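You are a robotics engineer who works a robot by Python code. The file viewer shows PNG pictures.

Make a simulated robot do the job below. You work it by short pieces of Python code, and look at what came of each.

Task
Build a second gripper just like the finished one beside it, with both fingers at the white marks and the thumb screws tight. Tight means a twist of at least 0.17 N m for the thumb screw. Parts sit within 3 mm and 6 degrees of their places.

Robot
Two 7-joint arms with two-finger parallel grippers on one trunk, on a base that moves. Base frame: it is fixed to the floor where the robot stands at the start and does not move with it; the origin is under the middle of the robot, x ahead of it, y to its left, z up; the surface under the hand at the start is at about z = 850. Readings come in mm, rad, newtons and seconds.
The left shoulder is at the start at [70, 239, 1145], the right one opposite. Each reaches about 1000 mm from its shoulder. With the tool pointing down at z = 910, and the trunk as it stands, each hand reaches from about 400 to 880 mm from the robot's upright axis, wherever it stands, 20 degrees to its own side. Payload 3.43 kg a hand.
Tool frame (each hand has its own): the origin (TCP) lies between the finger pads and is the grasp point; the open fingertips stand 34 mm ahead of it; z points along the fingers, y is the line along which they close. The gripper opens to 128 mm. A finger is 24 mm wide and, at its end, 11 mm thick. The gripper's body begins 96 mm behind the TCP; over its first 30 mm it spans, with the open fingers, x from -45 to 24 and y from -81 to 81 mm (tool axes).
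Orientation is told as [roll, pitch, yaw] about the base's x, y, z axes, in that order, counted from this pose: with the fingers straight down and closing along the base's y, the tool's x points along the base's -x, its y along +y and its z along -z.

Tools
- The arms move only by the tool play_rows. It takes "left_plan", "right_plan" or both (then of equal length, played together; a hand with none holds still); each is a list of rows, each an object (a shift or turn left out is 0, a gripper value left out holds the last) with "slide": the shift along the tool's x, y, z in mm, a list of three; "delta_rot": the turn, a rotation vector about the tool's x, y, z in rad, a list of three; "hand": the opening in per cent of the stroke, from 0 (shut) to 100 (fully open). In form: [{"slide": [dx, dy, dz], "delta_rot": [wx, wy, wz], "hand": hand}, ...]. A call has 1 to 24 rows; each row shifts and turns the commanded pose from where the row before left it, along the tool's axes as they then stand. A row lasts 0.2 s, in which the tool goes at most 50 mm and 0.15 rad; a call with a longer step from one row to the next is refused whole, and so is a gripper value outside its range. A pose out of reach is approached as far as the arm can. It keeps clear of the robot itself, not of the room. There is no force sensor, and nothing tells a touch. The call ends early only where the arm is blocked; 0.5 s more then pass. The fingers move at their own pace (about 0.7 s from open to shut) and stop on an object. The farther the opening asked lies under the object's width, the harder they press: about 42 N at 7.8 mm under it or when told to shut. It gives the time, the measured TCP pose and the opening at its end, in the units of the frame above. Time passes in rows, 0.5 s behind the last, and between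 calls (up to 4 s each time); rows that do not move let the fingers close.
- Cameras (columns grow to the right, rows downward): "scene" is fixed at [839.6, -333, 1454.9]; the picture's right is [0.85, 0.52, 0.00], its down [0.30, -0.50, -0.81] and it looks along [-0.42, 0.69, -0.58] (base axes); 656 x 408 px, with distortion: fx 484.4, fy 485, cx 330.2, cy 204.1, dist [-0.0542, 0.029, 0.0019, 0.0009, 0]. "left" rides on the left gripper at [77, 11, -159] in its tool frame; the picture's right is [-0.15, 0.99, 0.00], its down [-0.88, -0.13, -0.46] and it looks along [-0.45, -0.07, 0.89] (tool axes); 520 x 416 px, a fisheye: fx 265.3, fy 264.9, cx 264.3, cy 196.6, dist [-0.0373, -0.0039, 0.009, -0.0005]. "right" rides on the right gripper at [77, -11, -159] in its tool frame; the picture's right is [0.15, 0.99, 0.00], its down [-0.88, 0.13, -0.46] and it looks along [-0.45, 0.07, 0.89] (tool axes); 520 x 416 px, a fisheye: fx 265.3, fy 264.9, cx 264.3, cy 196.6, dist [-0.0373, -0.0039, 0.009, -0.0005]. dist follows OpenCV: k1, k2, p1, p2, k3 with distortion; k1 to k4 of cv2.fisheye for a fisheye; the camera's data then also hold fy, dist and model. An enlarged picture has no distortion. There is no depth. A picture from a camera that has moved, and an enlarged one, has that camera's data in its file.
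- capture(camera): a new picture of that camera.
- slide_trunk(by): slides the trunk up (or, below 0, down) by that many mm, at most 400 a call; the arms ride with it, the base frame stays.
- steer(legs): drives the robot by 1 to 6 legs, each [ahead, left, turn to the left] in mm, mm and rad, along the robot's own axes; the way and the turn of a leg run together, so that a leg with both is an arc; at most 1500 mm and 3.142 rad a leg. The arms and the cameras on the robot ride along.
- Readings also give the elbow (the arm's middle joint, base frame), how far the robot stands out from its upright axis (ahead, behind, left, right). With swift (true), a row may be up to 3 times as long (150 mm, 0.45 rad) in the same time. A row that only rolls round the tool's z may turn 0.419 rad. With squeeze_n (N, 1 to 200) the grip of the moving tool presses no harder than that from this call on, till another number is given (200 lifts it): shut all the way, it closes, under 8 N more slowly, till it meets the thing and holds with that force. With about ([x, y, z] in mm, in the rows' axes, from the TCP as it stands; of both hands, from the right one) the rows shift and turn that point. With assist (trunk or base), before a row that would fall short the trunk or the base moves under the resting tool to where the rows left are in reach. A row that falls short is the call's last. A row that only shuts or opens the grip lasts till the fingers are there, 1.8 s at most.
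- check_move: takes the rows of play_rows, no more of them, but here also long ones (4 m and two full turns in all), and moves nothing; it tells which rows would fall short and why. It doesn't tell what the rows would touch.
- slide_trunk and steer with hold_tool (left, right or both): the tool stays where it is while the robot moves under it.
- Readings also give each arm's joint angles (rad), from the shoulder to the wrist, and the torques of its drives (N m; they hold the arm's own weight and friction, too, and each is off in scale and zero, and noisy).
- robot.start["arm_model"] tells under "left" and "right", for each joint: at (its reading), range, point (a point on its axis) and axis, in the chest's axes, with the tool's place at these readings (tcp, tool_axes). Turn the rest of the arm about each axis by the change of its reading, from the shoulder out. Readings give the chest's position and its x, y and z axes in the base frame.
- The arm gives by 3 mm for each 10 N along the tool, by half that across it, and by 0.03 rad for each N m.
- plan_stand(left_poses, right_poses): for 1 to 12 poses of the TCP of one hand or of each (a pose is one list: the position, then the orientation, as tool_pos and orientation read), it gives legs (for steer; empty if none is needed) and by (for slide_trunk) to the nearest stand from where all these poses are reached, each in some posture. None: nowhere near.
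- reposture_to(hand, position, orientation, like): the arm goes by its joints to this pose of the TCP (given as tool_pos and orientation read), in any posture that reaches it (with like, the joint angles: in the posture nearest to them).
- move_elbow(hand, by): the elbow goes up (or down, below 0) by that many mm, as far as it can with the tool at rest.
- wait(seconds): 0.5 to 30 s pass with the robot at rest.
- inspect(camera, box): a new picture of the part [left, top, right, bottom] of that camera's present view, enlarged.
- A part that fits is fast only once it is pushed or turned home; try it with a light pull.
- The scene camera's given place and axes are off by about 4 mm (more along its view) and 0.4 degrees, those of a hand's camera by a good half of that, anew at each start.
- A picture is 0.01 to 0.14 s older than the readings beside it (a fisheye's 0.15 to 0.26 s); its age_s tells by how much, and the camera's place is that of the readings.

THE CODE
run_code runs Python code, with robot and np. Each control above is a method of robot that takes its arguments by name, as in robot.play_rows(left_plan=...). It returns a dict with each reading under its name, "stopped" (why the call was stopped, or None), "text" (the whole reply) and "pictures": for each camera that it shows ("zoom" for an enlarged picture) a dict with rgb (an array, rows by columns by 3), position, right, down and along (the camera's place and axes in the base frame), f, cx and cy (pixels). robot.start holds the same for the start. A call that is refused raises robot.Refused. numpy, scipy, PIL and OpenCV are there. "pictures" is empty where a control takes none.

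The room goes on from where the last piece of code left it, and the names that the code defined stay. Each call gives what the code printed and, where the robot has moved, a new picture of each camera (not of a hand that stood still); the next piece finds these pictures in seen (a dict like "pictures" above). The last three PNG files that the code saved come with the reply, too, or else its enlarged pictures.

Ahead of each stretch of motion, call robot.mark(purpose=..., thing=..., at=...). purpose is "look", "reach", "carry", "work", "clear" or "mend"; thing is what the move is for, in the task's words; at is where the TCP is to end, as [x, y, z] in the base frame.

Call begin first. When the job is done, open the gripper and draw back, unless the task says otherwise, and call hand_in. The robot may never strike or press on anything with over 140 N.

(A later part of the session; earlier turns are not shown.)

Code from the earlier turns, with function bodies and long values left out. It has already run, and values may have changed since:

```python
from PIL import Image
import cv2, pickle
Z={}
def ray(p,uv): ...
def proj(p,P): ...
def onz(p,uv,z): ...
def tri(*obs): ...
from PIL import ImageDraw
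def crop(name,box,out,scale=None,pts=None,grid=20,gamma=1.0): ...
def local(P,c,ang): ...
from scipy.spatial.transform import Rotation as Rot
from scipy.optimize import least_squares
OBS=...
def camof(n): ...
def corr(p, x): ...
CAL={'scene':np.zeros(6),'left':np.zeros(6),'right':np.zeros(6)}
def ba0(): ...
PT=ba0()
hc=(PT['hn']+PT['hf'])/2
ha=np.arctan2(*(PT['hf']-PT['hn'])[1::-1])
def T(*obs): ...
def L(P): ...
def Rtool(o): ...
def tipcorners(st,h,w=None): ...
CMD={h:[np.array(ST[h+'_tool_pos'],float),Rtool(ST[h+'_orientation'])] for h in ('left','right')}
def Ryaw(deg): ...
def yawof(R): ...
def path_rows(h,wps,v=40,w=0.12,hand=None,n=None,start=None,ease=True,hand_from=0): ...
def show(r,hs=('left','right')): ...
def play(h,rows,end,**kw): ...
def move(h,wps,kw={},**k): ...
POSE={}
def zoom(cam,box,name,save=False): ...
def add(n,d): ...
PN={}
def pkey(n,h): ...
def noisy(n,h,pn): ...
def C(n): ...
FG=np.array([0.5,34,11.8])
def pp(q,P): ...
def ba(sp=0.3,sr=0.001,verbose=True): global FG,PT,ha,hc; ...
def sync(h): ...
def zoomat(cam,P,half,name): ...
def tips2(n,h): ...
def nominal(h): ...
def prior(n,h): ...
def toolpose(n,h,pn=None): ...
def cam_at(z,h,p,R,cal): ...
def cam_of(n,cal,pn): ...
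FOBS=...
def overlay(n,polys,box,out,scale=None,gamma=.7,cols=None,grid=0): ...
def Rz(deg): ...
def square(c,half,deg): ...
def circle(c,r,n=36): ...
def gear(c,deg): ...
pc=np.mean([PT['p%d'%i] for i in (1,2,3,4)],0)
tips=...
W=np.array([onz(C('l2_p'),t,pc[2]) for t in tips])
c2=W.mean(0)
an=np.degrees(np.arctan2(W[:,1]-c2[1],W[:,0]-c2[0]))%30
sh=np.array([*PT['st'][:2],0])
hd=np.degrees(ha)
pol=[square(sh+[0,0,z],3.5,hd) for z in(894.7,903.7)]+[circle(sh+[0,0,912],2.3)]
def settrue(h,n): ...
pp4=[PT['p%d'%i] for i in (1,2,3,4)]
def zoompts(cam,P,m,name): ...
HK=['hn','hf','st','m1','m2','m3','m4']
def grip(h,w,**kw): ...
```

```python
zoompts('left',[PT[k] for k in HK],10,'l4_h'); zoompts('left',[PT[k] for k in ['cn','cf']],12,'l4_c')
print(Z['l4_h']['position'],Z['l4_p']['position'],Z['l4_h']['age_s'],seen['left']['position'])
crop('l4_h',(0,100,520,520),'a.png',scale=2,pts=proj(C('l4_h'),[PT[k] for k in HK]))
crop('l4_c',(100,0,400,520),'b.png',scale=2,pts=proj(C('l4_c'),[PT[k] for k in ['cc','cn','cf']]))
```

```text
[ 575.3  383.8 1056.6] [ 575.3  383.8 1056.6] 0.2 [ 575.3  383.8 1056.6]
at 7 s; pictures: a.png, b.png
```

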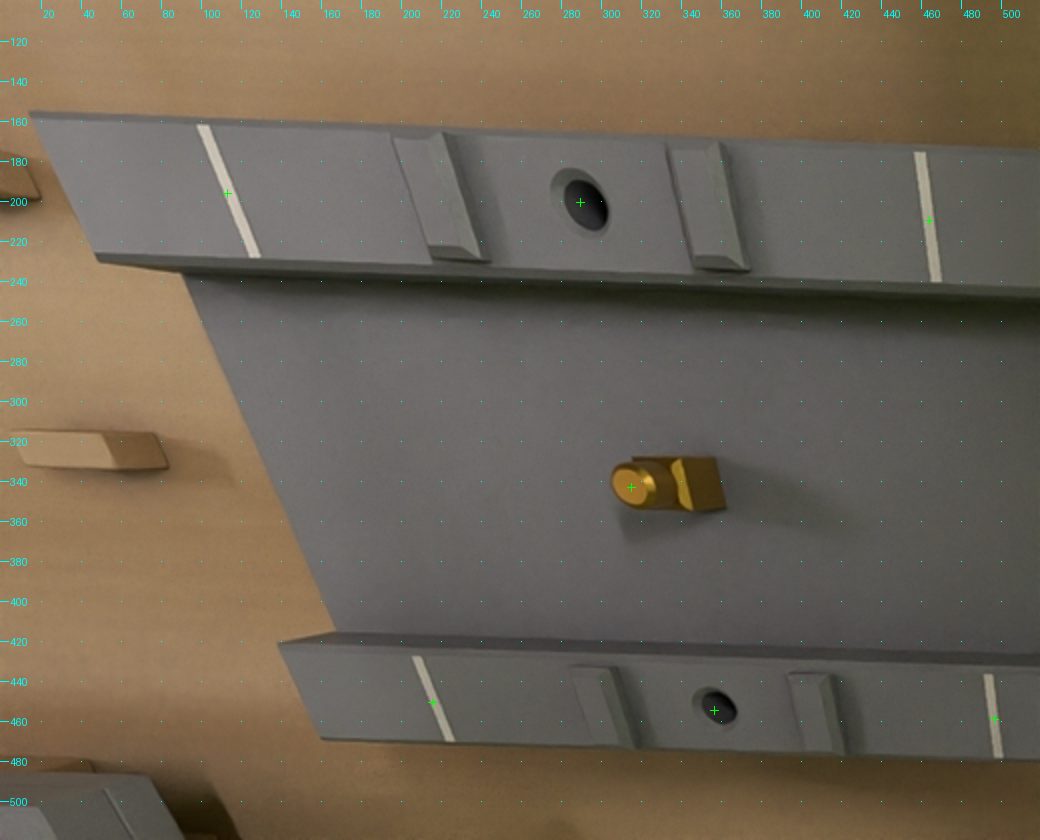

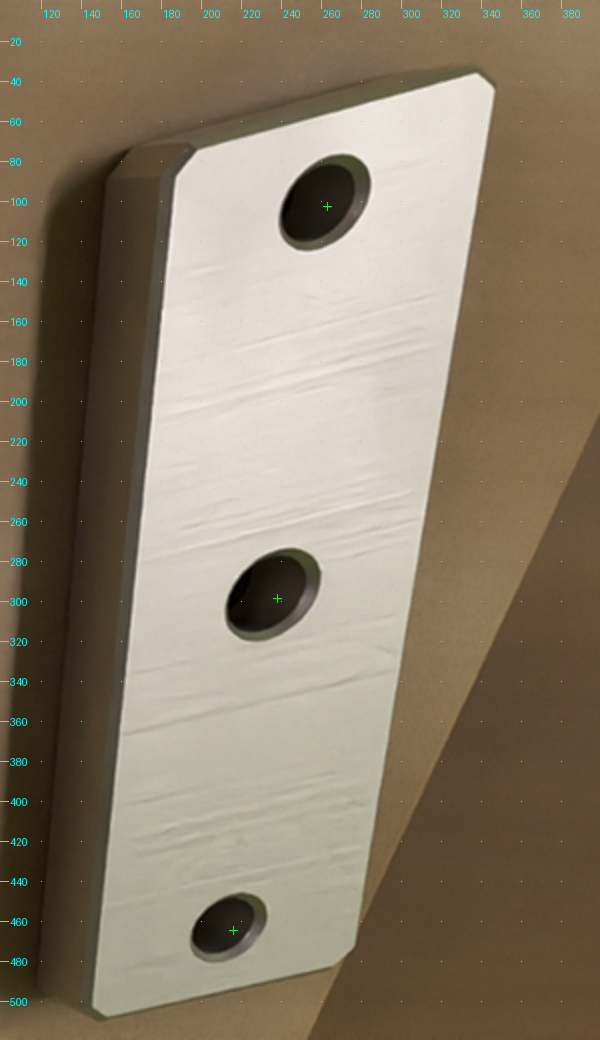

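```python
def onz_many(q,UV,z):
    UV=np.asarray(UV,float); d=np.outer((UV[:,0]-q['cx'])/q['f'],q['right'])+np.outer((UV[:,1]-q['cy'])/q['f'],q['down'])+q['along']
    return q['position']+d*((z-q['position'][2])/d[:,2])[:,None]
def rectify(n,c,deg,z,ext,res=0.1,q=None):
    """top view of the plane at height z; columns = local x (deg), rows = -local y"""
    q=C(n) if q is None else q
    xs=np.arange(ext[0],ext[1]+1e-6,res); ys=np.arange(ext[3],ext[2]-1e-6,-res); X,Y=np.meshgrid(xs,ys)
    P=np.c_[X.ravel(),Y.ravel(),np.zeros(X.size)]@Rz(deg).T+[c[0],c[1],z]
    u=proj(q,P).astype(np.float32).reshape(X.shape+(2,))
    return cv2.remap(Z[n]['rgb'],u[...,0],u[...,1],cv2.INTER_CUBIC),X,Y
def findmarks(n,keys=('m1','m2','m3','m4'),deg=None):
    out={}; deg=np.degrees(ha) if deg is None else deg
    for k in keys:
        im,X,Y=rectify(n,PT[k],deg,PT[k][2],(-11,11,-6,6)); g=im.astype(float).min(2)
        g2=g-cv2.medianBlur(g.astype(np.uint8),41)
        mx=np.percentile(g2,99); m=(g2>mx*.5).astype(np.uint8); nl,lab,st,_=cv2.connectedComponentsWithStats(m)
        if nl<2: continue
        i=1+np.argmax(st[1:,4]); wd,ht=st[i,2]*.1,st[i,3]*.1
        if not(12.5<wd<15.5 and .9<ht<2.6): print('  skip',n,k,round(wd,1),round(ht,1)); continue
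        x,y=X[lab==i].mean(),Y[lab==i].mean(); out[k]=tuple(proj(C(n),PT[k]+Rz(deg)@[x,y,0])[0])
    return out
def setobs(n,d):
    for k,uv in d.items(): OBS[k]=[o for o in OBS.get(k,[]) if o[0]!=n]+[(n,uv)]
for n in ['s_hous','r_hous2','l1_h','l2_h','l3_h','l4_h']:
    d=findmarks(n); print(n,{k:np.round(v,1).tolist() for k,v in d.items()}); setobs(n,d)
setobs('l4_h',dict(hn=(288.8,200.5),hf=(356.5,453),st=(314.3,342.3)))
setobs('l4_c',dict(cn=(261.7,100.3),cc=(235.7,296.5),cf=(213.6,462.8)))
setobs('l3_h',dict(hn=(302.5,210),hf=(365.8,454.2),st=(326.5,347.8)))
setobs('l3_c',dict(cn=(247.5,106),cc=(221.5,297.5),cf=(199.5,460)))
setobs('l3_p',dict(p1=(267.5,258),p2=(287,300),p3=(240.5,318.5),p4=(221,276)))
FOBS+=[('l4_p','left',-1,1,(110,172)),('l4_p','left',1,1,(375,135))]
# pictures that lagged a move get a pose of their own, loosely held
LOOSE={('left',3.1),('left',4.6),('left',6.0)}
FOBS=[f for f in FOBS if not(camof(f[0])!=f[1] and pkey(f[0],f[1]) in LOOSE)]
def ba(sp=0.6,sr=0.001,verbose=True):
    global PT,FG,hc,ha
    names=[k for k in OBS if len(OBS[k])>1]; P0=np.array([PT[k] if k in PT else T(*OBS[k])[0] for k in names])
    pics=sorted({n for k in names for n,_ in OBS[k]}|{f[0] for f in FOBS})
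    keys=sorted({pkey(n,camof(n)) for n in pics if camof(n)!='scene'}|{pkey(f[0],f[1]) for f in FOBS})
    nk=len(keys); lab=[]
    def res(x,lab=None):
        cal={'scene':x[:6],'left':x[6:12],'right':x[12:18]}; fg=x[18:21]; pn=dict(zip(keys,x[21:21+6*nk].reshape(-1,6))); P=x[21+6*nk:].reshape(-1,3); r=[]
        cams={n:cam_of(n,cal,pn) for n in pics}
        for k,Pk in zip(names,P):
            for n,uv in OBS[k]:
                r+=list((pp(cams[n],Pk)-uv)/(0.35 if k[0]=='m' else 0.7))
                if lab is not None: lab+=[(k,n)]*2
        for n,h,sy,sx,uv in FOBS:
            p,R=toolpose(n,h,pn); w=POSE[n][h+'_grip_width']
            r+=list((pp(cams[n],p+R@[sx*fg[2],sy*(w/2+fg[0]),fg[1]])-uv)/1.5)
            if lab is not None: lab+=[(n,h,sy,sx)]*2
        r+=list(x[:3]/[3,3,5])+list(x[3:6]/0.006)+list(x[6:9]/2)+list(x[9:12]/0.004)+list(x[12:15]/2)+list(x[15:18]/0.004)
        r+=list((fg-[0.5,34,12])/[1,.5,.4])
        for k in keys:
            m=5 if k in LOOSE else 1
            r+=list(pn[k][:3]/sp/m)+list(pn[k][3:]/sr/m)
        return np.array(r)
    x0=np.r_[CAL['scene'],CAL['left'],CAL['right'],FG,np.ravel([PN.get(k,np.zeros(6)) for k in keys]),P0.ravel()]
    s=least_squares(res,x0,x_scale=np.r_[([1]*3+[.002]*3)*3,1,1,1,([1]*3+[.002]*3)*nk,np.ones(P0.size)],loss='soft_l1',f_scale=2)
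    x=s.x; rr=res(x,lab)
    CAL.update(scene=x[:6],left=x[6:12],right=x[12:18]); FG=x[18:21]; PN.update(zip(keys,x[21:21+6*nk].reshape(-1,6))); PT=dict(zip(names,x[21+6*nk:].reshape(-1,3)))
    sd=np.sqrt(np.diag(np.linalg.inv(s.jac.T@s.jac)))
    hc=(PT['hn']+PT['hf'])/2; ha=np.arctan2(*(PT['m3']+PT['m1']-PT['m2']-PT['m4'])[1::-1])-np.pi/2
    if verbose:
        print(np.round(x[:18].reshape(3,6),4),'fg',FG.round(2)); print('rms',np.sqrt(np.mean(rr**2)).round(2),[(lab[i],round(float(rr[i]),1)) for i in range(len(lab)) if abs(rr[i])>2])
        for k in keys: print(k,PN[k].round(4))
    print('housing',hc.round(2),np.degrees(ha).round(2),'sd',sd[21+6*nk:][:3].round(2))
ba()
for k in HK+['p1','p2','p3','p4','cc','At']: print(k,PT[k].round(2),L(PT[k]))
print(toolpose('l4_h','left')[0])
```

```text
s_hous {'m1': [247.6, 78.1], 'm2': [206.1, 246.2], 'm3': [440.7, 107.6], 'm4': [415.4, 281.1]}
r_hous2 {'m1': [384.8, 111.6], 'm2': [94.8, 153.6], 'm3': [366.7, 312.5], 'm4': [93.7, 349.6]}
l1_h {'m1': [373.4, 169.1], 'm2': [80.0, 208.6], 'm3': [433.6, 375.7], 'm4': [167.8, 407.1]}
l2_h {'m1': [471.4, 182.1], 'm2': [93.2, 165.7], 'm3': [494.4, 459.9], 'm4': [172.4, 448.5]}
l3_h {'m1': [472.1, 219.4], 'm2': [132.3, 204.0], 'm3': [501.5, 460.2], 'm4': [229.3, 451.0]}
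l4_h {'m1': [463.7, 208.8], 'm2': [114.3, 195.8], 'm3': [496.3, 457.9], 'm4': [216.5, 449.5]}
[[-4.8103 -1.2854  0.9269 -0.0072 -0.0017  0.0064]
 [-0.1765 -0.0673  1.2237 -0.0037 -0.0011 -0.0008]
 [-0.8973  0.1322  1.0917  0.0024 -0.0018  0.0002]] fg [ 0.98 33.9  11.74]
rms 0.48 [(('m3', 'l1_h'), -2.1)]
('left', 0.0) [ 0.1026 -0.1708  0.4182 -0.0001 -0.0004  0.0001]
('left', 3.1) [ 0.997   0.3781 -2.7528  0.0013  0.0011  0.0007]
('left', 4.6) [-0.5747  0.0918 -0.366   0.0006  0.0034 -0.0006]
('left', 6.0) [-0.3505 -0.2669  2.8677  0.0001  0.0007 -0.0002]
('left', 7.2) [-0.0039  0.3335 -0.1875 -0.0001 -0.0001  0.0002]
('right', 0.0) [-0.1185 -0.0704 -0.2744 -0.0001  0.0003  0.0001]
('right', 4.6) [ 0.1677 -0.046   0.0359 -0.     -0.0002 -0.0002]
housing [611.42 295.85 906.83] 16.69 sd [0.51 0.55 0.87]
hn [580.53 286.54 906.81] [-32.3  -0.  906.8]
hf [642.32 305.16 906.85] [ 32.3   0.  906.8]
st [611.61 295.95 912.14] [  0.2   0.  912.1]
m1 [568.37 328.82 906.93] [-31.8  43.9 906.9]
m2 [593.53 244.74 906.99] [-31.8 -43.8 907. ]
m3 [629.95 347.28 906.9 ] [ 32.5  44.  906.9]
m4 [655.19 263.24 906.86] [ 32.6 -43.8 906.9]
p1 [642.45 408.17 872.53] [ 62.   98.7 872.5]
p2 [648.11 413.27 872.19] [ 68.9 101.9 872.2]
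p3 [653.23 407.57 872.04] [ 72.1  95.  872. ]
p4 [647.6  402.5  872.06] [ 65.3  91.8 872.1]
cc [550.93 537.9  869.86] [ 11.6 249.2 869.9]
At [534.81 424.71 871.69] [-36.4 145.4 871.7]
[648.47905869 408.94088287 897.03528254]
at 7 s; pictures: none, as the robot has not moved
```

```python
def toolcam(n):
    return cam_at(Z[n],camof(n),np.zeros(3),np.eye(3),CAL)
def pin_in_hand(n,corners,tips,zt=24.8):
    q=toolcam(n); S=onz_many(q,corners,zt); W=onz_many(q,tips,zt); c=(S.mean(0)+W.mean(0))/2
    an=np.degrees(np.arctan2(W[:,1]-c[1],W[:,0]-c[0]))%30; sa=np.degrees(np.arctan2(S[:,1]-c[1],S[:,0]-c[0]))%90
    print('c',S.mean(0).round(2),W.mean(0).round(2),'r',np.linalg.norm(W-c,axis=1).mean().round(2),'teeth',an.mean().round(1),'corners',sa.round(1)); return c
pin_t=pin_in_hand('l4_p',[(278.5,247.5),(307,310.5),(240,336.5),(211,274)],[(273,163),(342,190),(381,242),(388,309),(363,365),(309,403),(243,411),(180,387),(138,340),(125,275),(147,216),(206,173)])
HC=hc+Rz(np.degrees(ha))@[0.25,0,0]; HD=np.degrees(ha); print(HC,HD)
settrue('left','l4_h')
yaw=26.8-41.8+HD+0.8
tgt=np.array([HC[0],HC[1],0])-(Ryaw(yaw)@pin_t)*[1,1,0]; print(tgt,yaw)
robot.mark(purpose='carry',thing='pinion',at=[tgt[0],tgt[1],931])
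p=CMD['left'][0]
rows,end=path_rows('left',[(p+[0,-1,45],26),((p+tgt)*[.5,.5,0]+[0,0,968],14),(tgt+[0,0,953],yaw)],v=35)
r=play('left',rows+[{},{}],end)
```

```text
c [-0.15 -0.01 24.8 ] [-0.03 -0.12 24.8 ] r 13.76 teeth 15.4 corners [30.9 30.9 29.4 30.6]
[611.6640797  295.91901916 906.8264793 ] 16.68807233222848
[611.57463905 295.98204825   0.        ] 2.488072332228483
left t 9.6 pos [614.6 295.3 952.2] rpy [-0.06  0.17  2.75] w 25.7 | err [ 3.  -0.7 -0.8] [-0.07  0.17  0.26] 
   q [1.843, 0.829, -1.845, 1.756, 1.737, -1.466, 0.939] tau [22.18, -2.52, 11.03, -1.77, 0.17, -0.1, 0.22]
at 10 s; pictures: scene, left
```

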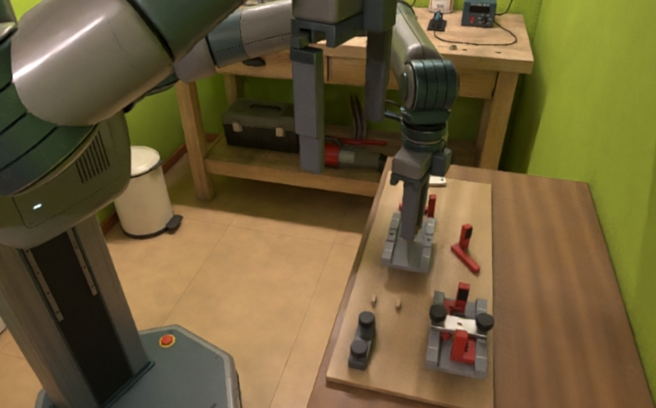

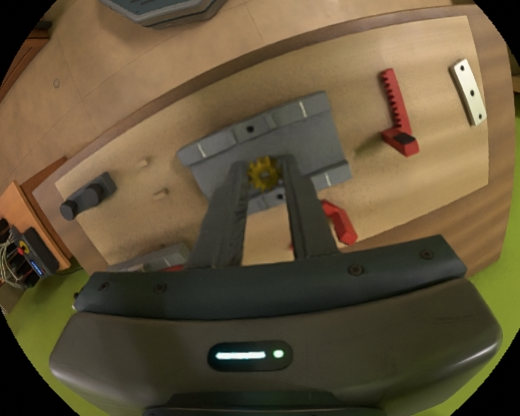

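```python
zoompts('left',[PT[k] for k in HK],12,'l5_h'); zoom('left',[230,138,300,208],'l5_p'); zoompts('left',[PT[k] for k in ['cn','cf']],12,'l5_c')
print(toolpose('l5_h','left')[0])
d=findmarks('l5_h'); print(d)
crop('l5_h',(0,0,520,520),'a.png',scale=2,pts=proj(C('l5_h'),[PT[k] for k in HK]),gamma=.7)
crop('l5_p',(0,0,520,520),'b.png',scale=2,gamma=.6,pts=proj(C('l5_p'),[PT['st']]))
zoomat('right',[PT['st']],33,'r5_t')
crop('r5_t',(0,0,520,520),'c.png',scale=2,gamma=.7,pts=proj(C('r5_t'),[PT[k] for k in HK]))
```

```text
[614.16854123 294.51074219 953.05564972]
  skip l5_h m4 5.0 3.4
{'m1': (np.float64(382.9617674674387), np.float64(97.06416832474912)), 'm2': (np.float64(47.90329330243179), np.float64(237.12013648193746)), 'm3': (np.float64(460.24155269253356), np.float64(333.6496931305953))}
at 10 s; pictures: a.png, b.png, c.png
```

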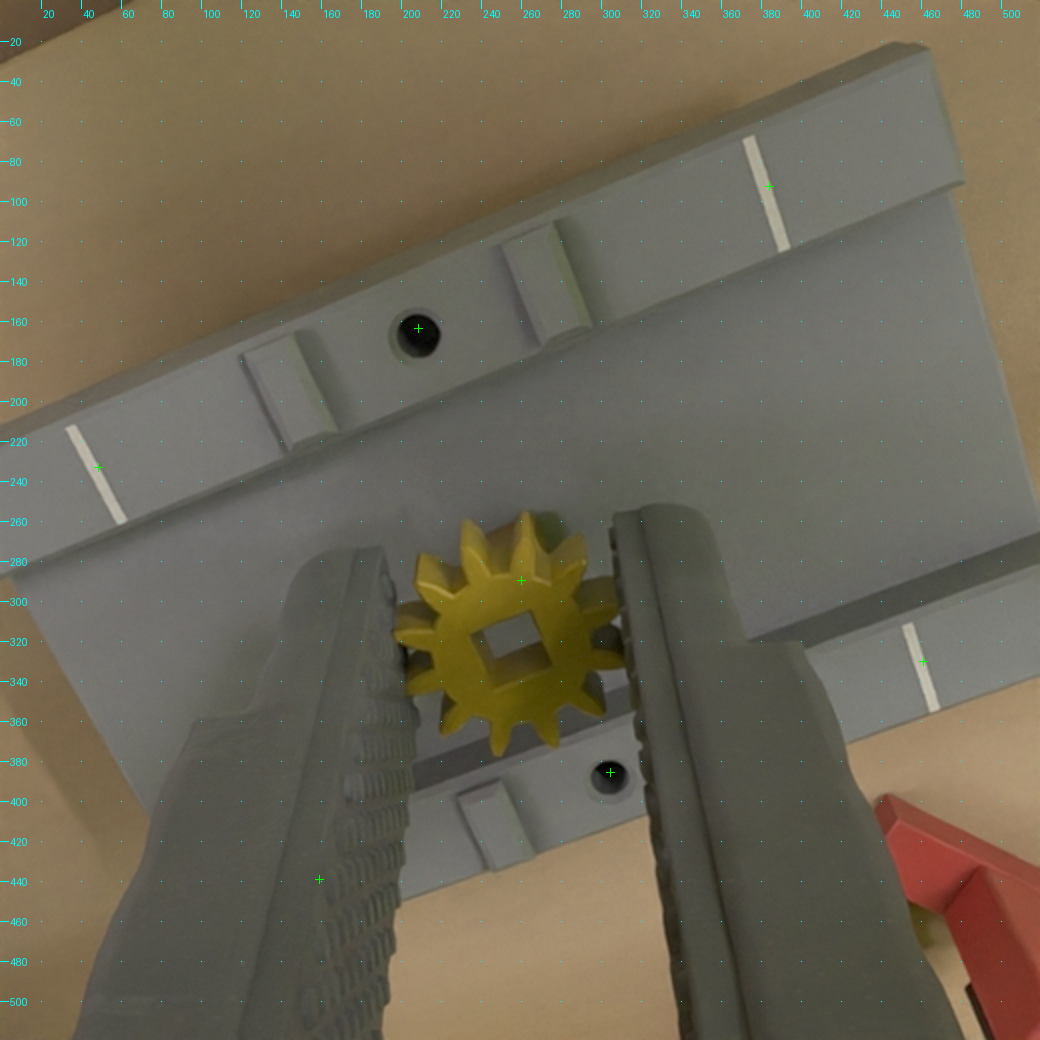

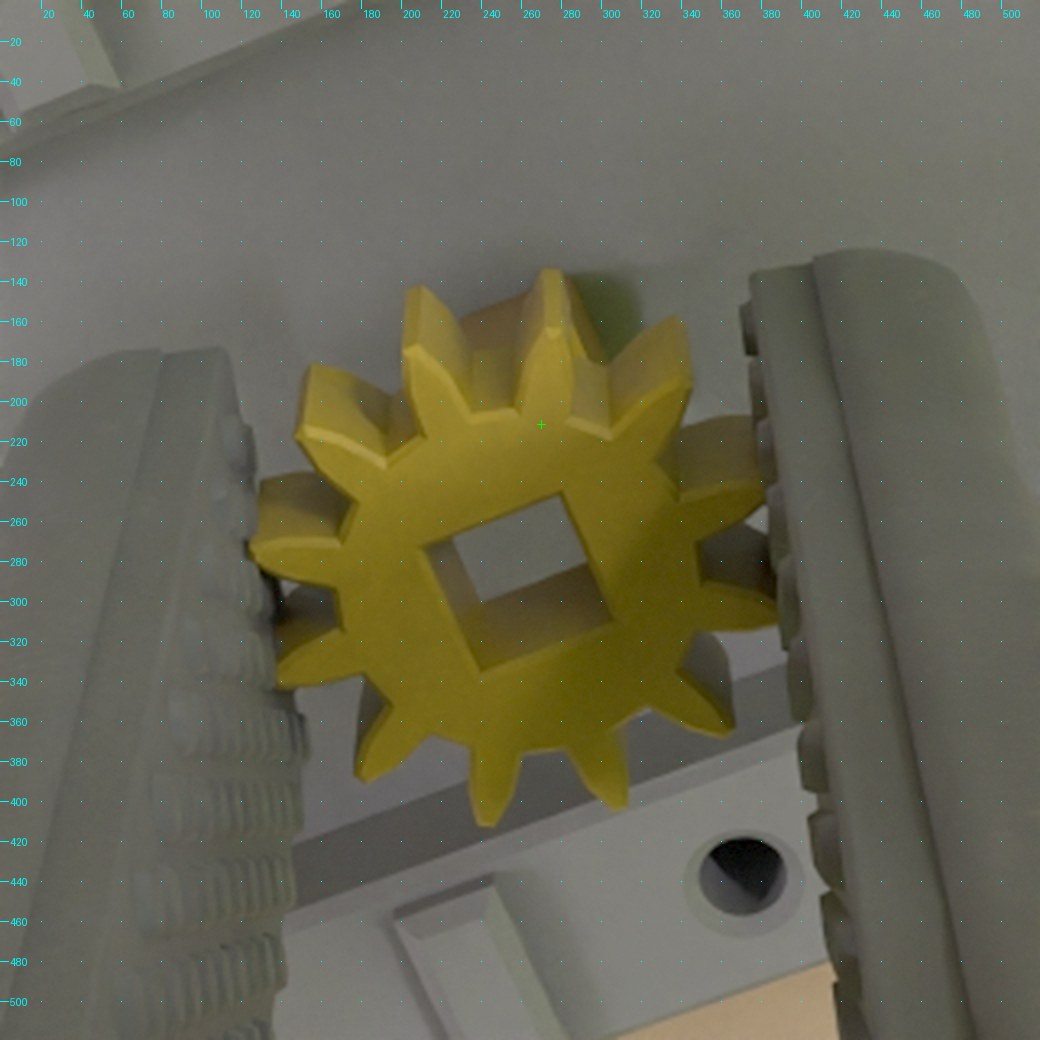

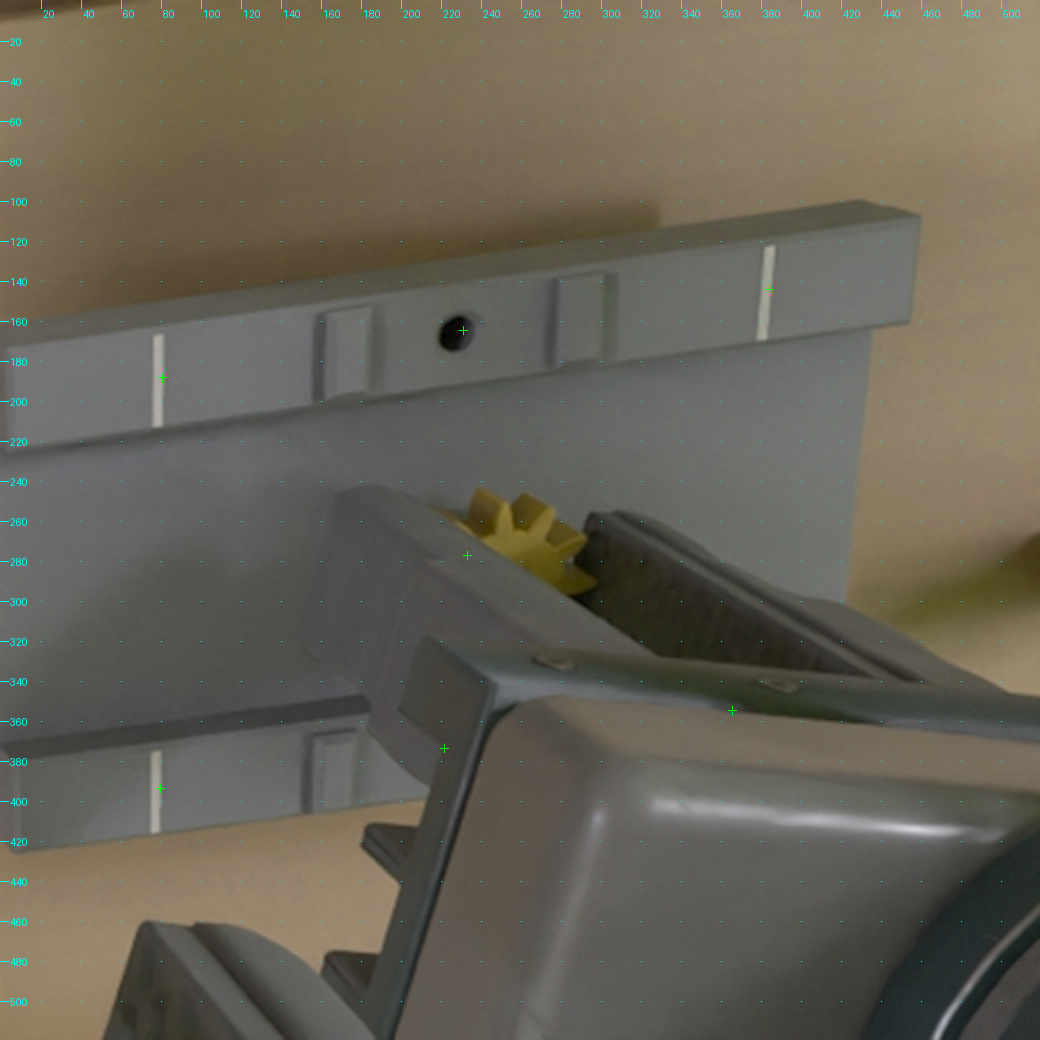

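```python
def locate(h,obs,sp=1.0,sr=0.0012):
    """obs: {picture:{point:uv}} all at one pose"""
    n0=list(obs)[0]; k=pkey(n0,h)
    def res(x):
        r=[]
        for n,d in obs.items():
            q=cam_of(n,CAL,{k:x})
            for kk,uv in d.items(): r+=list((pp(q,PT[kk])-uv)/(0.4 if kk[0]=='m' else 0.8))
        return np.r_[r,x[:3]/sp,x[3:]/sr]
    s=least_squares(res,np.zeros(6),x_scale=[1,1,1,.002,.002,.002]); PN[k]=s.x
    p,R=toolpose(n0,h); print('located',p.round(2),'rpy',Rot.from_matrix(R@np.diag([-1.,1,-1])).as_euler('xyz',degrees=True).round(2),'corr',s.x.round(4),'res',s.fun[:-6].round(1))
    return p,R
d=findmarks('l5_h'); d['hn']=(207.5,167.3); d['hf']=(304,389.3)
setobs('l5_h',d); setobs('l5_p',{'hf':(371,440.7)})
p,R=locate('left',{'l5_h':d,'l5_p':{'hf':(371,440.7)}})
print('pinion centre',p+R@pin_t,'shaft',HC, 'pinion turn',yawof(R)+15)
```

```text
skip l5_h m4 5.0 3.4
located [613.28 294.8  952.73] rpy [-0.07  0.17  2.69] corr [-0.8915  0.2906 -0.327   0.      0.0004 -0.0002] res [ 0.5 -0.3 -0.2  0.6  0.6  0.5  0.5  0.9 -0.   0.1 -1.2 -1.4]
pinion centre [613.2930093  294.70648563 927.92863854] shaft [611.6640797  295.91901916 906.8264793 ] pinion turn 17.689005467287412
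at 10 s; pictures: none, as the robot has not moved
```

```python
CMD['left']=[p,R]
def mv(h,wps,pause=2,kw={},**k):
    rows,end=path_rows(h,wps,**k); return play(h,rows+[{}]*pause,end,**kw)
r=mv('left',[((tgt[0],tgt[1],948.3),yaw)],n=2,ease=False)
def loc_h(h,name,extra=None):
    zoompts(h,[PT[k] for k in HK],12,name); d=findmarks(name)
    if extra: d.update(extra)
    return locate(h,{name:d})
p,R=loc_h('left','l6_h')
print('pinion centre',p+R@pin_t,'shaft',HC, 'pinion turn',yawof(R)+15)
```

```text
left t 10.4 pos [611.9 295.1 948.8] rpy [0.   0.11 2.75] w 25.7 | err [ 0.3 -0.9  0.5] [-0.01  0.11  0.26] 
   q [1.836, 0.836, -1.848, 1.766, 1.728, -1.461, 0.944] tau [21.81, -1.73, 10.89, -1.28, 0.07, 0.04, 0.24]
  skip l6_h m4 5.1 3.8
located [611.32 296.2  948.98] rpy [-0.06  0.09  2.75] corr [-0.6351  0.8615 -0.1129 -0.0002  0.0001  0.0007] res [ 0.  -0.5  0.1  0.6 -0.1 -0.2]
pinion centre [611.37271331 296.10421666 924.18391032] shaft [611.6640797  295.91901916 906.8264793 ] pinion turn 17.74533014060016
at 10 s; pictures: scene, left, 070_zoom.png
```

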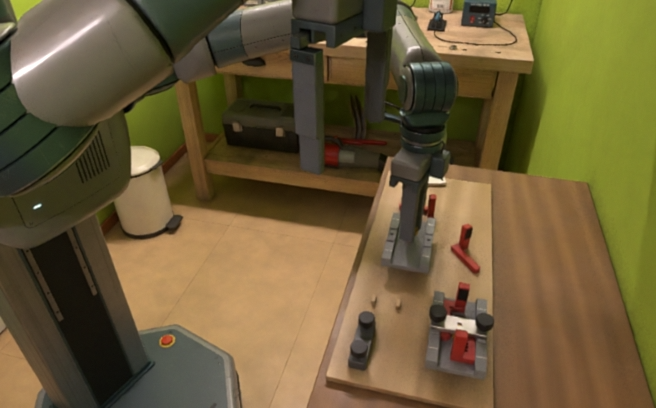

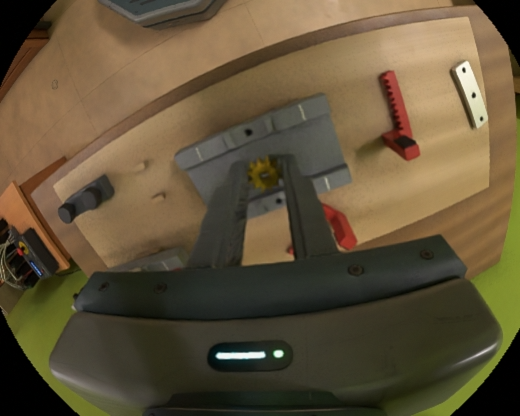

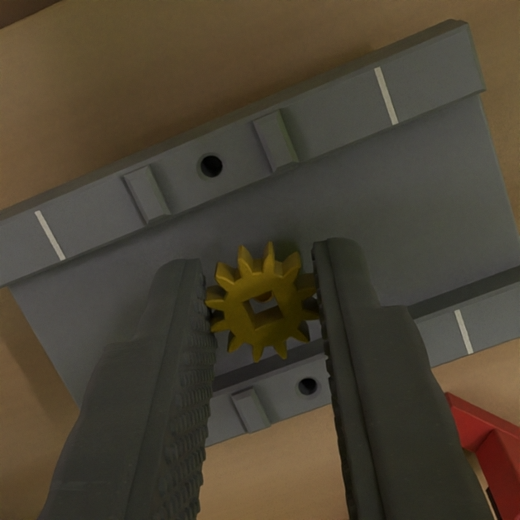

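```python
CMD['left']=[p,R]
r=mv('left',[((tgt[0],tgt[1],930.8),yaw+0.1)],n=5,ease=False)
p,R=loc_h('left','l7_h')
print('pinion centre',p+R@pin_t,'shaft',HC, 'pinion turn',yawof(R)+15)
zoom('left',[230,138,300,208],'l7_p'); crop('l7_p',(0,0,520,520),'b.png',scale=2,gamma=.6,pts=proj(C('l7_p'),[PT['st']]))
```

```text
left t 12.1 pos [610.5 297.  930. ] rpy [ 0.29 -0.4   2.23] w 25.7 | err [-1.1  1.  -0.8] [ 0.3  -0.39 -0.35] 
   q [1.822, 0.836, -1.876, 1.778, 1.7, -1.419, 0.946] tau [20.99, -1.72, 10.25, -0.7, 0.69, -0.36, 0.2]
  skip l7_h m4 3.6 2.6
located [611.69 296.08 930.16] rpy [ 0.16 -0.49  2.23] corr [ 0.551   0.1576 -0.2704 -0.0004  0.0003 -0.    ] res [ 0.7  0.5 -0.4  0.3 -0.4 -0.9]
pinion centre [611.98782945 296.09965261 905.35881431] shaft [611.6640797  295.91901916 906.8264793 ] pinion turn 17.22663700025543
at 12 s; pictures: scene, left, b.png
```

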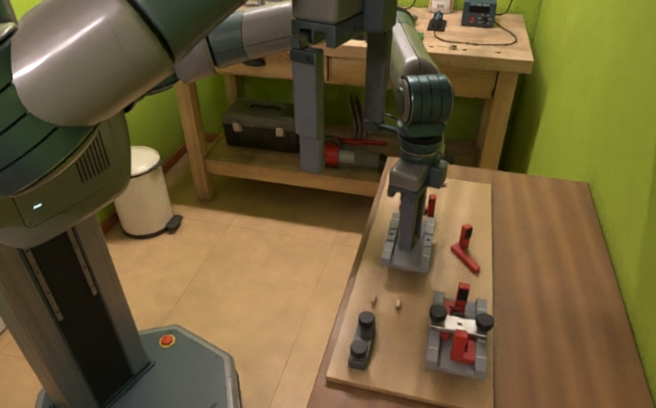

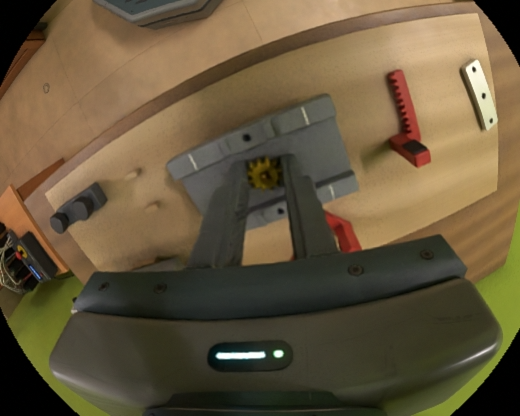

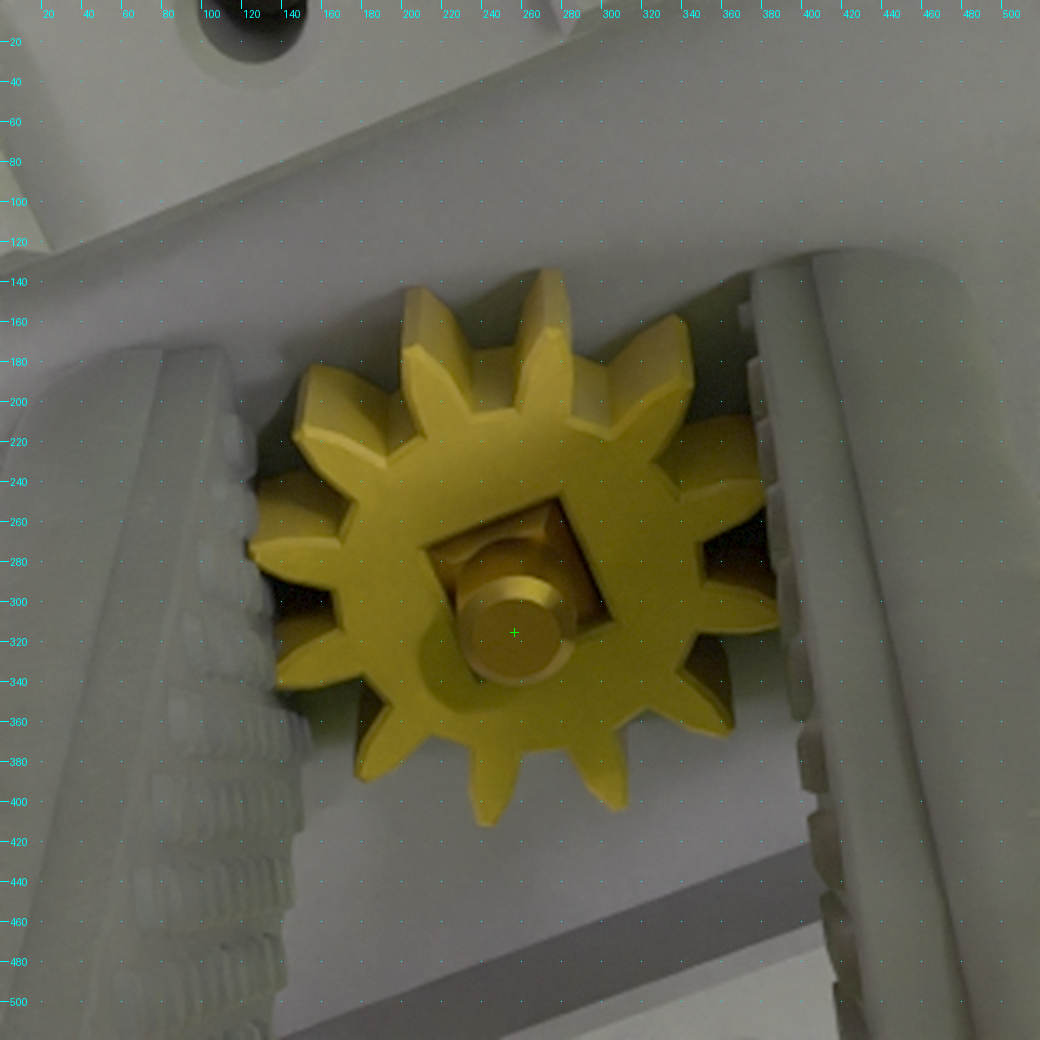

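```python
q=C('l1_a'); zt=PT['At'][2]
tail=onz(q,(272,73),zt); head=onz(q,(320,369.5),zt); aA=np.degrees(np.arctan2(*(head-tail)[1::-1])); print('A dir',aA,np.linalg.norm(head-tail),zt)
def LA(P): return local(P,head,np.radians(aA))
for uv in [(231.5,81),(276,330),(186,347),(256,380),(214.5,102.5),(220,131.5),(225,159.5),(230.5,187),(235,213.5),(240,239.5),(245,265),(249.5,291),(254,316)]: print(uv,LA(onz(q,uv,zt)))
print('post top',[LA(onz(q,uv,913.7)) for uv in [(177.5,405),(248,394),(256.5,444),(187,455.5)]])
print(T(('s_rackA',(376,175)),('r_rackA',(165,328)),('l_rackA',(235,392)),('l1_a',(217,424.5)),('l2_p',(444,86.5))))
# finished one
q=C('r_fin'); fc=(PT['kn']+PT['kf'])/2
def LF(P): return local(P,PT['fh'],ha)
print('marks',LF(PT['fm1']),LF(PT['fm2']))
for uv in [(407.5,184),(375,214),(363,227),(345.5,229),(328,231),(310,233),(221,245),(204.5,211),(124.5,263.5),(158,260),(331,316.5)]: print(uv,LF(onz(q,uv,905.6)))
print([LF(onz(q,uv,947.5)) for uv in [(392,283.5),(427,281),(431,323),(396,326),(122,318),(157,315),(163,357),(127,360)]])
```

```text
A dir 19.39038662564768 70.58259842059405 871.6915836342494
(231.5, 81) [-70.5  -9.2 871.7]
(276, 330) [-11.9  -9.1 871.7]
(186, 347) [-11.5 -31.6 871.7]
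(256, 380) [ -0.1 -16.1 871.7]
(214.5, 102.5) [-66.7 -13.9 871.7]
(220, 131.5) [-60.2 -13.8 871.7]
(225, 159.5) [-53.9 -13.8 871.7]
(230.5, 187) [-47.6 -13.7 871.7]
(235, 213.5) [-41.4 -13.8 871.7]
(240, 239.5) [-35.2 -13.8 871.7]
(245, 265) [-29.  -13.7 871.7]
(249.5, 291) [-22.6 -13.7 871.7]
(254, 316) [-16.3 -13.8 871.7]
post top [array([-12.1, -31.3, 913.7]), array([-11.9, -15.8, 913.7]), array([ -0.1, -16. , 913.7]), array([ -0.1, -31.6, 913.7])]
(array([603.4, 423.7, 913.6]), [0.2, 0.1, 0.2, 0.0, 0.1])
marks [-32.1  43.8 907.2] [-32.1 -43.9 907.5]
(407.5, 184) [-23.7  50.9 905.6]
(375, 214) [-13.9  38.9 905.6]
(363, 227) [ -9.5  34.3 905.6]
(345.5, 229) [ -9.6  28.1 905.6]
(328, 231) [ -9.7  22.  905.6]
(310, 233) [ -9.9  15.7 905.6]
(221, 245) [ -9.7 -15.9 905.6]
(204.5, 211) [-23.6 -19.9 905.6]
(124.5, 263.5) [ -7.3 -50.8 905.6]
(158, 260) [ -7.  -38.8 905.6]
(331, 316.5) [ 24.6  19.7 905.6]
[array([ -8.4,  38.9, 947.5]), array([ -7.7,  50.2, 947.5]), array([  8.2,  50.5, 947.5]), array([  7.6,  39. , 947.5]), array([ -8.3, -50.2, 947.5]), array([ -7.8, -38.6, 947.5]), array([  8.4, -39. , 947.5]), array([  7.8, -51.1, 947.5])]
at 12 s; pictures: none, as the robot has not moved
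```

```python
# rack model: origin at the post's centre on the underside, x towards the head, y towards the back
def rack_outline(z):
    P=[(6,23.8),(-64.5,23.8),(-64.5,14.6)]
    for k in range(8,-1,-1):
        s=-10.3-6.283*k; P+=[(s-2.05,14.6),(s-.4,10),(s+.4,10),(s+2.05,14.6)]
    P+=[(-6,14.6),(-6,-8),(6,-8),(6,23.8)]
    return np.c_[np.array(P),np.full(len(P),z)]
RM={'hb':(6,23.8,9.7),'tb':(-64.5,23.8,9.7),'tr':(-64.5,14.6,9.7),'in':(-6,14.6,9.7),'top':(0,0,51.6),'tb0':(-64.5,23.8,0),'hb0':(6,23.8,0),'tr0':(-64.5,14.6,0),'fi':(-6,-8,9.7),'fi0':(-6,-8,0)}
for k in range(9): RM['t%d'%k]=(-10.3-6.283*k,10,9.7)
def rack_polys(p,R):
    post=np.array([(6,8,51.6),(-6,8,51.6),(-6,-8,51.6),(6,-8,51.6),(6,8,51.6)])
    return [P@R.T+p for P in (rack_outline(9.7),post)]
def fit_flat(model,obs,x0):
    def res(x):
        return np.concatenate([pp(C(n),x[:3]+Rz(x[3])@np.array(model[k],float))-uv for n,d in obs.items() for k,uv in d.items()])
    s=least_squares(res,x0); print('fit',s.x.round(2),'res',s.fun.round(1)); return s.x
oB={'s_rackB':{'hb':(258,203.5),'hb0':(253.5,226),'tb':(408.5,348),'tb0':(403,372.5),'tr0':(428.5,363.5),'in':(307.5,217.5),'fi':(366,196),'fi0':(361.5,221),'t8':(437,327),'top':(355,86.5)},
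    'r_hous2':{'hb':(286,397.5)}}
xB=fit_flat(RM,oB,[690,370,862,145])
overlay('s_rackB',rack_polys(xB[:3],Rz(xB[3])),(240,50,460,390),'a.png',scale=3)
xA=fit_flat(RM,{'l1_a':{'hb':(320,369.5),'tb':(272,73),'in':(276,330),'top':(217,424.5),'t8':(214.5,102.5),'t0':(254,316)},'s_rackA':{'tb':(169,215.5),'top':(376,175)},'r_rackA':{'tb':(178.3,157),'top':(165,328)}},[603,423,862,19])
```

```text
fit [690.4  367.19 863.27 146.79] res [-0.9 -0.5 -0.9  1.1  0.1  1.3 -0.2  1.4 -0.2  0.6 -1.   0.3  0.8  0.3  0.2 -0.6  1.  -0.9  0.2 -2.   1.2  0.9]
fit [603.51 423.78 861.99  19.46] res [ 0.2 -0.4 -0.1 -0.  -0.5 -0.6 -0.1  0.4  0.2  0.  -0.  -0.3  0.1 -0.1  0.8 -0.   0.4  0.1 -0.3  0.3]
at 12 s; pictures: a.png
```

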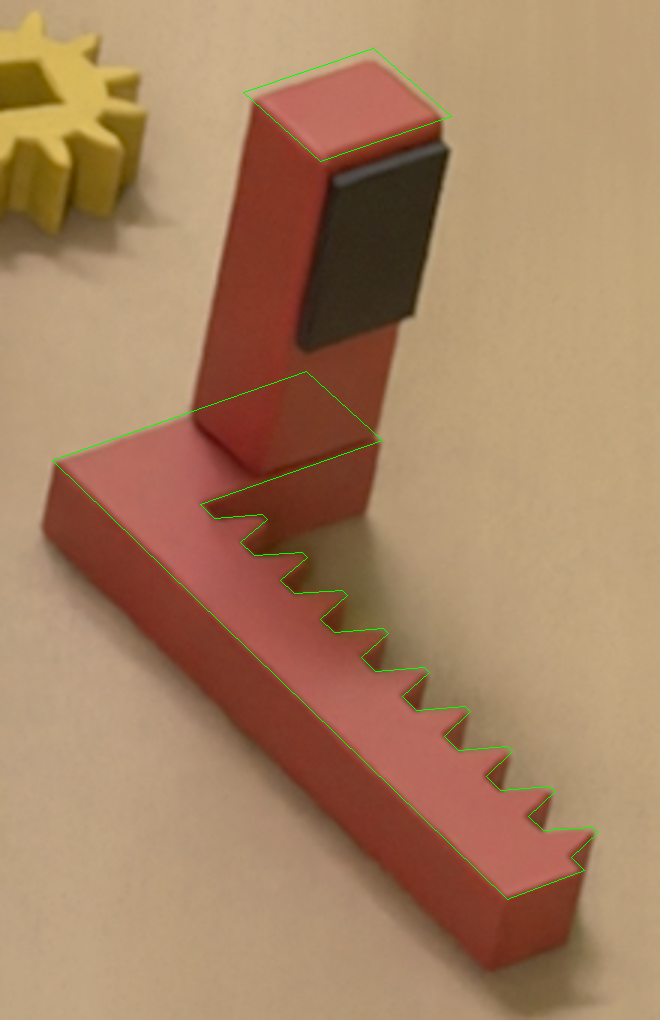

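```python
robot.mark(purpose='clear',thing='pinion',at=[611.6,296,960])
gB=xB[:3]+Rz(xB[3])@[-1,0,0]; yB=xB[3]-90
rows=[{'hand':33/1.28},{},{}]
r=play('left',rows[:1],CMD['left'])
robot.mark(purpose='reach',thing='finger (rack) by the housing',at=[gB[0],gB[1],924])
p=CMD['left'][0]
r=mv('left',[(p+[0,0,28],3),((650,330,975),28),((gB[0],gB[1],962),yB)],v=35,w=0.14)
zoom('left',[170,100,330,230],'l8_b'); zoompts('left',[PT[k] for k in HK],10,'l8_h')
overlay('l8_b',rack_polys(xB[:3],Rz(xB[3])),(0,0,520,520),'a.png',scale=2,grid=20)
crop('l8_h',(0,0,520,520),'b.png',scale=2,pts=proj(C('l8_h'),[PT[k] for k in HK]),gamma=.7)
```

```text
left t 12.9 pos [610.6 296.6 930. ] rpy [ 0.23 -0.11  2.12] w 32.7 | err [-1.   0.6 -0.8] [ 0.23 -0.11 -0.47] 
   q [1.822, 0.833, -1.876, 1.773, 1.705, -1.422, 0.944] tau [22.34, -2.45, 11.08, -1.75, 0.23, -0.12, 0.21]
left t 15.8 pos [691.  367.4 962.6] rpy [ 0.06 -0.11 56.38] w 32.7 | err [-0.2  0.8  0.6] [ 0.13 -0.02 -0.41] 
   q [1.866, 0.78, -1.916, 1.396, 1.794, -1.475, 1.552] tau [24.64, -3.28, 11.01, -2.3, 0.25, -0.12, 0.18]
at 16 s; pictures: scene, left, a.png, b.png
```

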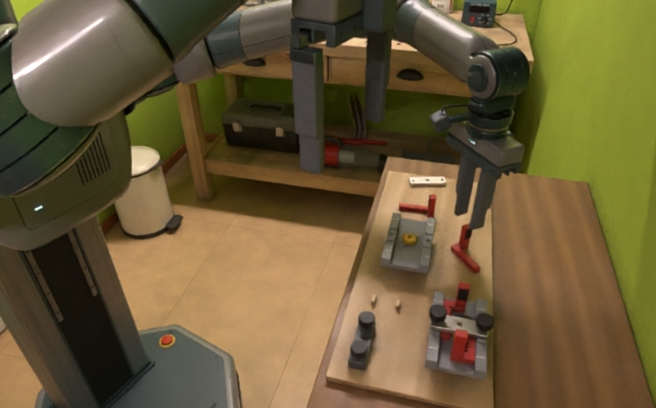

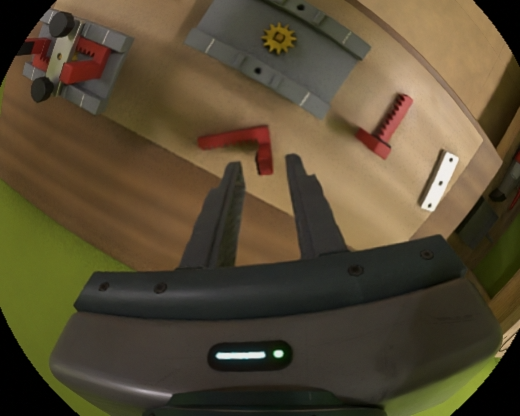

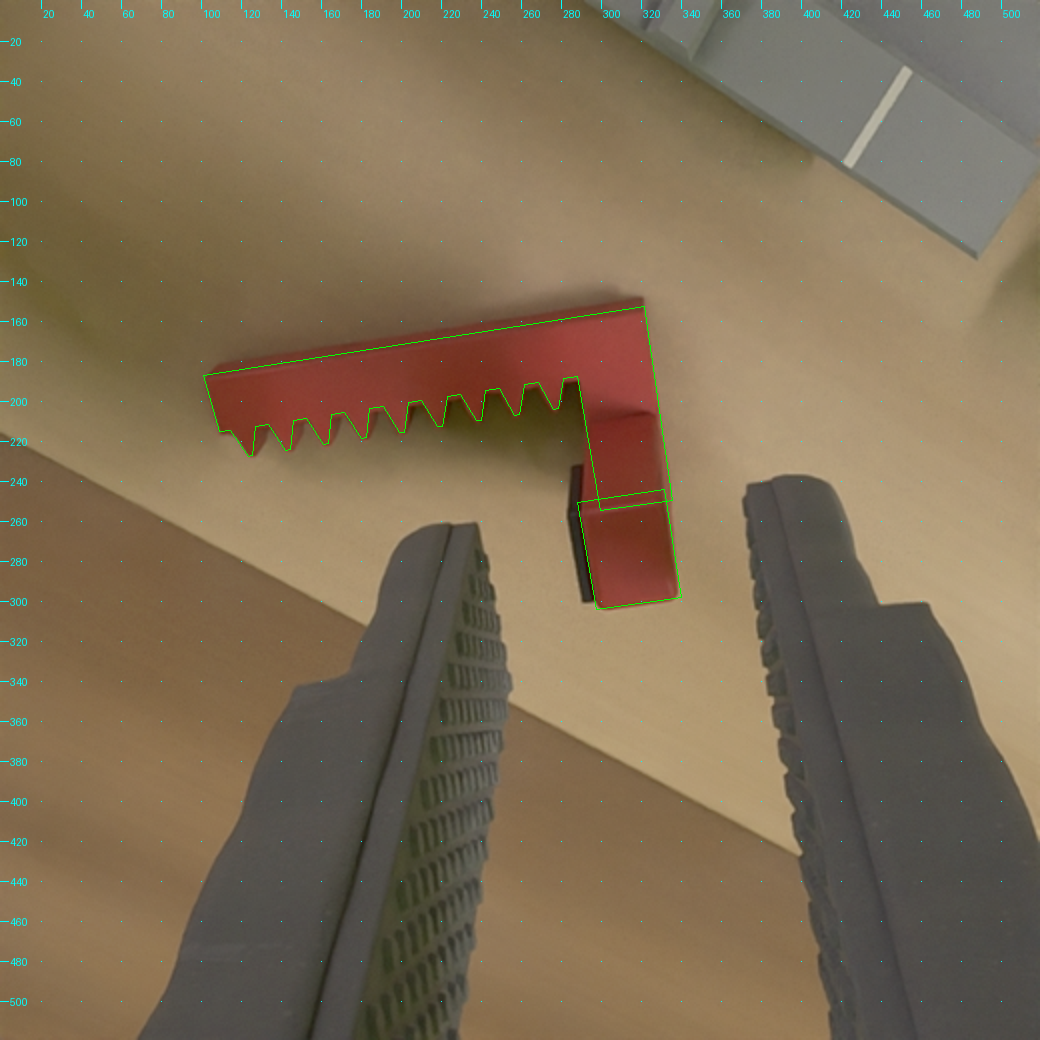

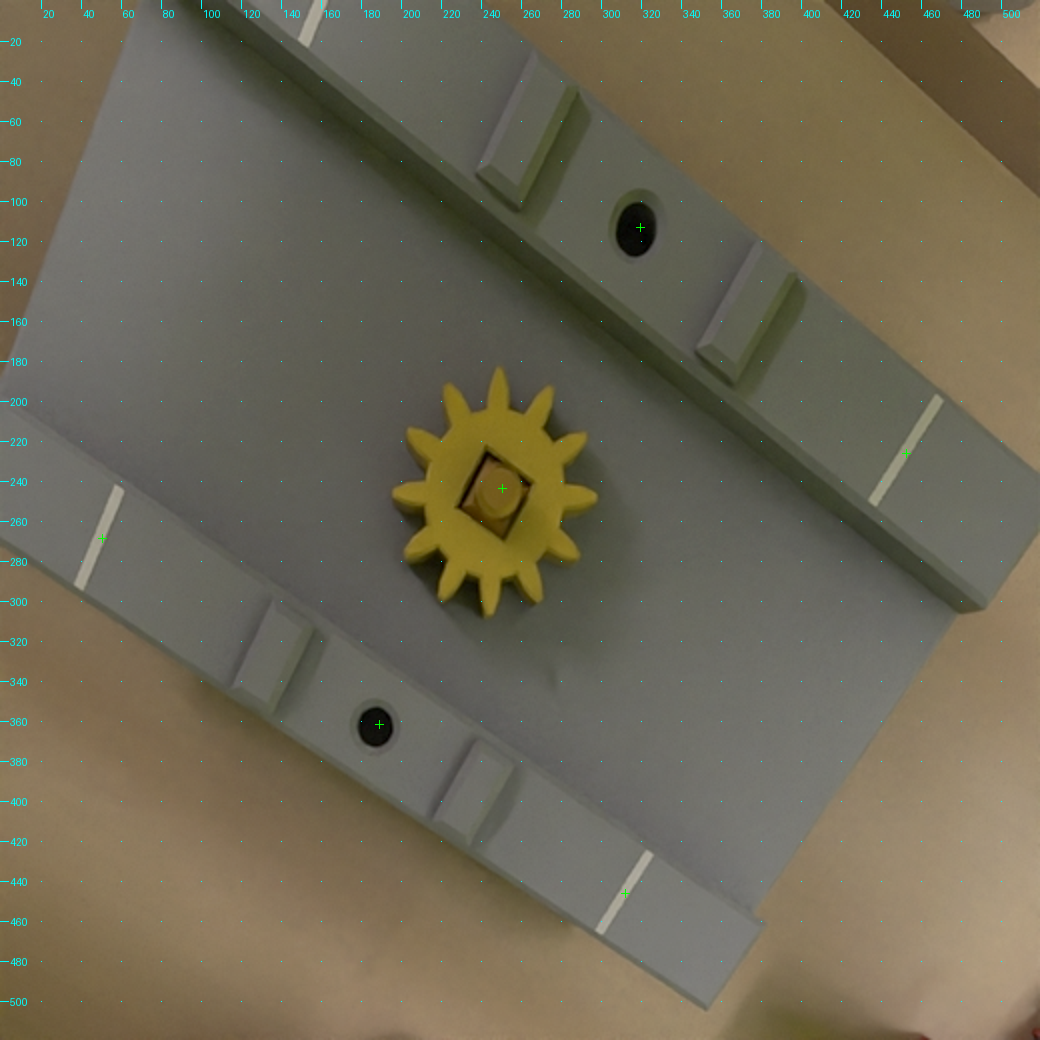

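```python
d=findmarks('l8_h',('m1','m3','m4')); d.update(hn=(317.7,112),hf=(186.7,362.7),st=(248.7,244.5)); setobs('l8_h',d)
for n in('l6_h','l7_h'): setobs(n,findmarks(n,('m1','m2','m3')))
ba()
HD=np.degrees(ha); HC=np.mean([PT[k] for k in ['hn','hf','m1','m2','m3','m4']],0); print(HC,HD,PT['st'])
tips=[(248.7,182.5),(275,192.3),(292,216.5),(298.3,248),(289,278),(269.5,300),(243.7,307.5),(219.5,299.5),(201.5,277),(195.3,246),(203,213.5),(222.5,191)]
W=onz_many(C('l8_h'),tips,905.6); c2=W.mean(0); an=(np.degrees(np.arctan2(W[:,1]-c2[1],W[:,0]-c2[0]))-HD+15)%30-15; print('pinion',local(c2,HC,ha),an.round(1),an.mean(),np.linalg.norm(W-c2,axis=1).mean())
def rectshow(n,c,deg,z,ext,out,res=0.1,gamma=.7,step=5):
    im,X,Y=rectify(n,c,deg,z,ext,res); im=(255*(im/255.)**gamma).astype(np.uint8); I=Image.fromarray(im); d=ImageDraw.Draw(I)
    for x in np.arange(np.ceil(ext[0]/step)*step,ext[1],step):
        u=(x-ext[0])/res; d.line([u,0,u,6],fill=(0,255,255)); d.text((u+2,6),'%g'%x,fill=(0,255,255))
        for y in np.arange(np.ceil(ext[2]/step)*step,ext[3],step): d.point([u,(ext[3]-y)/res],fill=(0,255,255))
    for y in np.arange(np.ceil(ext[2]/step)*step,ext[3],step):
        v=(ext[3]-y)/res; d.line([0,v,6,v],fill=(0,255,255)); d.text((8,v-5),'%g'%y,fill=(0,255,255))
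    I.save(out)
rectshow('l8_h',HC,HD,906.8,(-45,45,-30,50),'a.png')
```

```text
[[-4.8612 -1.497   0.1829 -0.0078 -0.0017  0.0057]
 [-0.0154 -0.1239  1.2514 -0.0039 -0.0018 -0.0013]
 [-1.2     0.1935  0.8725  0.0018 -0.0019 -0.0002]] fg [ 0.98 33.92 11.74]
rms 0.51 [(('m3', 'l1_h'), -2.2)]
('left', 0.0) [ 0.1582 -0.2028  0.514  -0.0002 -0.0005  0.0001]
('left', 3.1) [ 1.1171  0.1329 -2.6167  0.0018  0.0008  0.0009]
('left', 4.6) [-0.36   -0.168  -0.2263  0.001   0.0033 -0.0004]
('left', 6.0) [-0.1081 -0.5433  2.9783  0.0005  0.0007  0.0001]
('left', 7.2) [ 0.2385  0.0684 -0.0836  0.0002 -0.      0.0005]
('left', 9.6) [-0.6786  0.0102 -0.0417  0.      0.0001  0.    ]
('left', 10.4) [-0.4026  0.5561  0.0629 -0.     -0.      0.0006]
('left', 12.1) [ 0.7729 -0.1639 -0.1142 -0.0003  0.0002 -0.0001]
('left', 15.8) [ 0.0411  0.0016 -0.1472 -0.     -0.0002 -0.0007]
('right', 0.0) [-0.145  -0.1031 -0.2344 -0.0001  0.0002  0.0001]
('right', 4.6) [ 0.1586 -0.0484  0.0322 -0.     -0.0002 -0.0002]
housing [611.76 295.55 906.82] 16.71 sd [0.34 0.3  0.8 ]
[611.93947896 295.6596239  906.89831998] 16.710327390478184 [611.94095331 295.6516809  912.12293746]
pinion [  0.1  -0.3 905.6] [ 0.5  0.2  0.7  0.4  0.6  0.2 -0.3  0.5  0.4  0.1 -1.  -0.2] 0.175774407291458 13.966614661779461
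at 16 s; pictures: a.png
```

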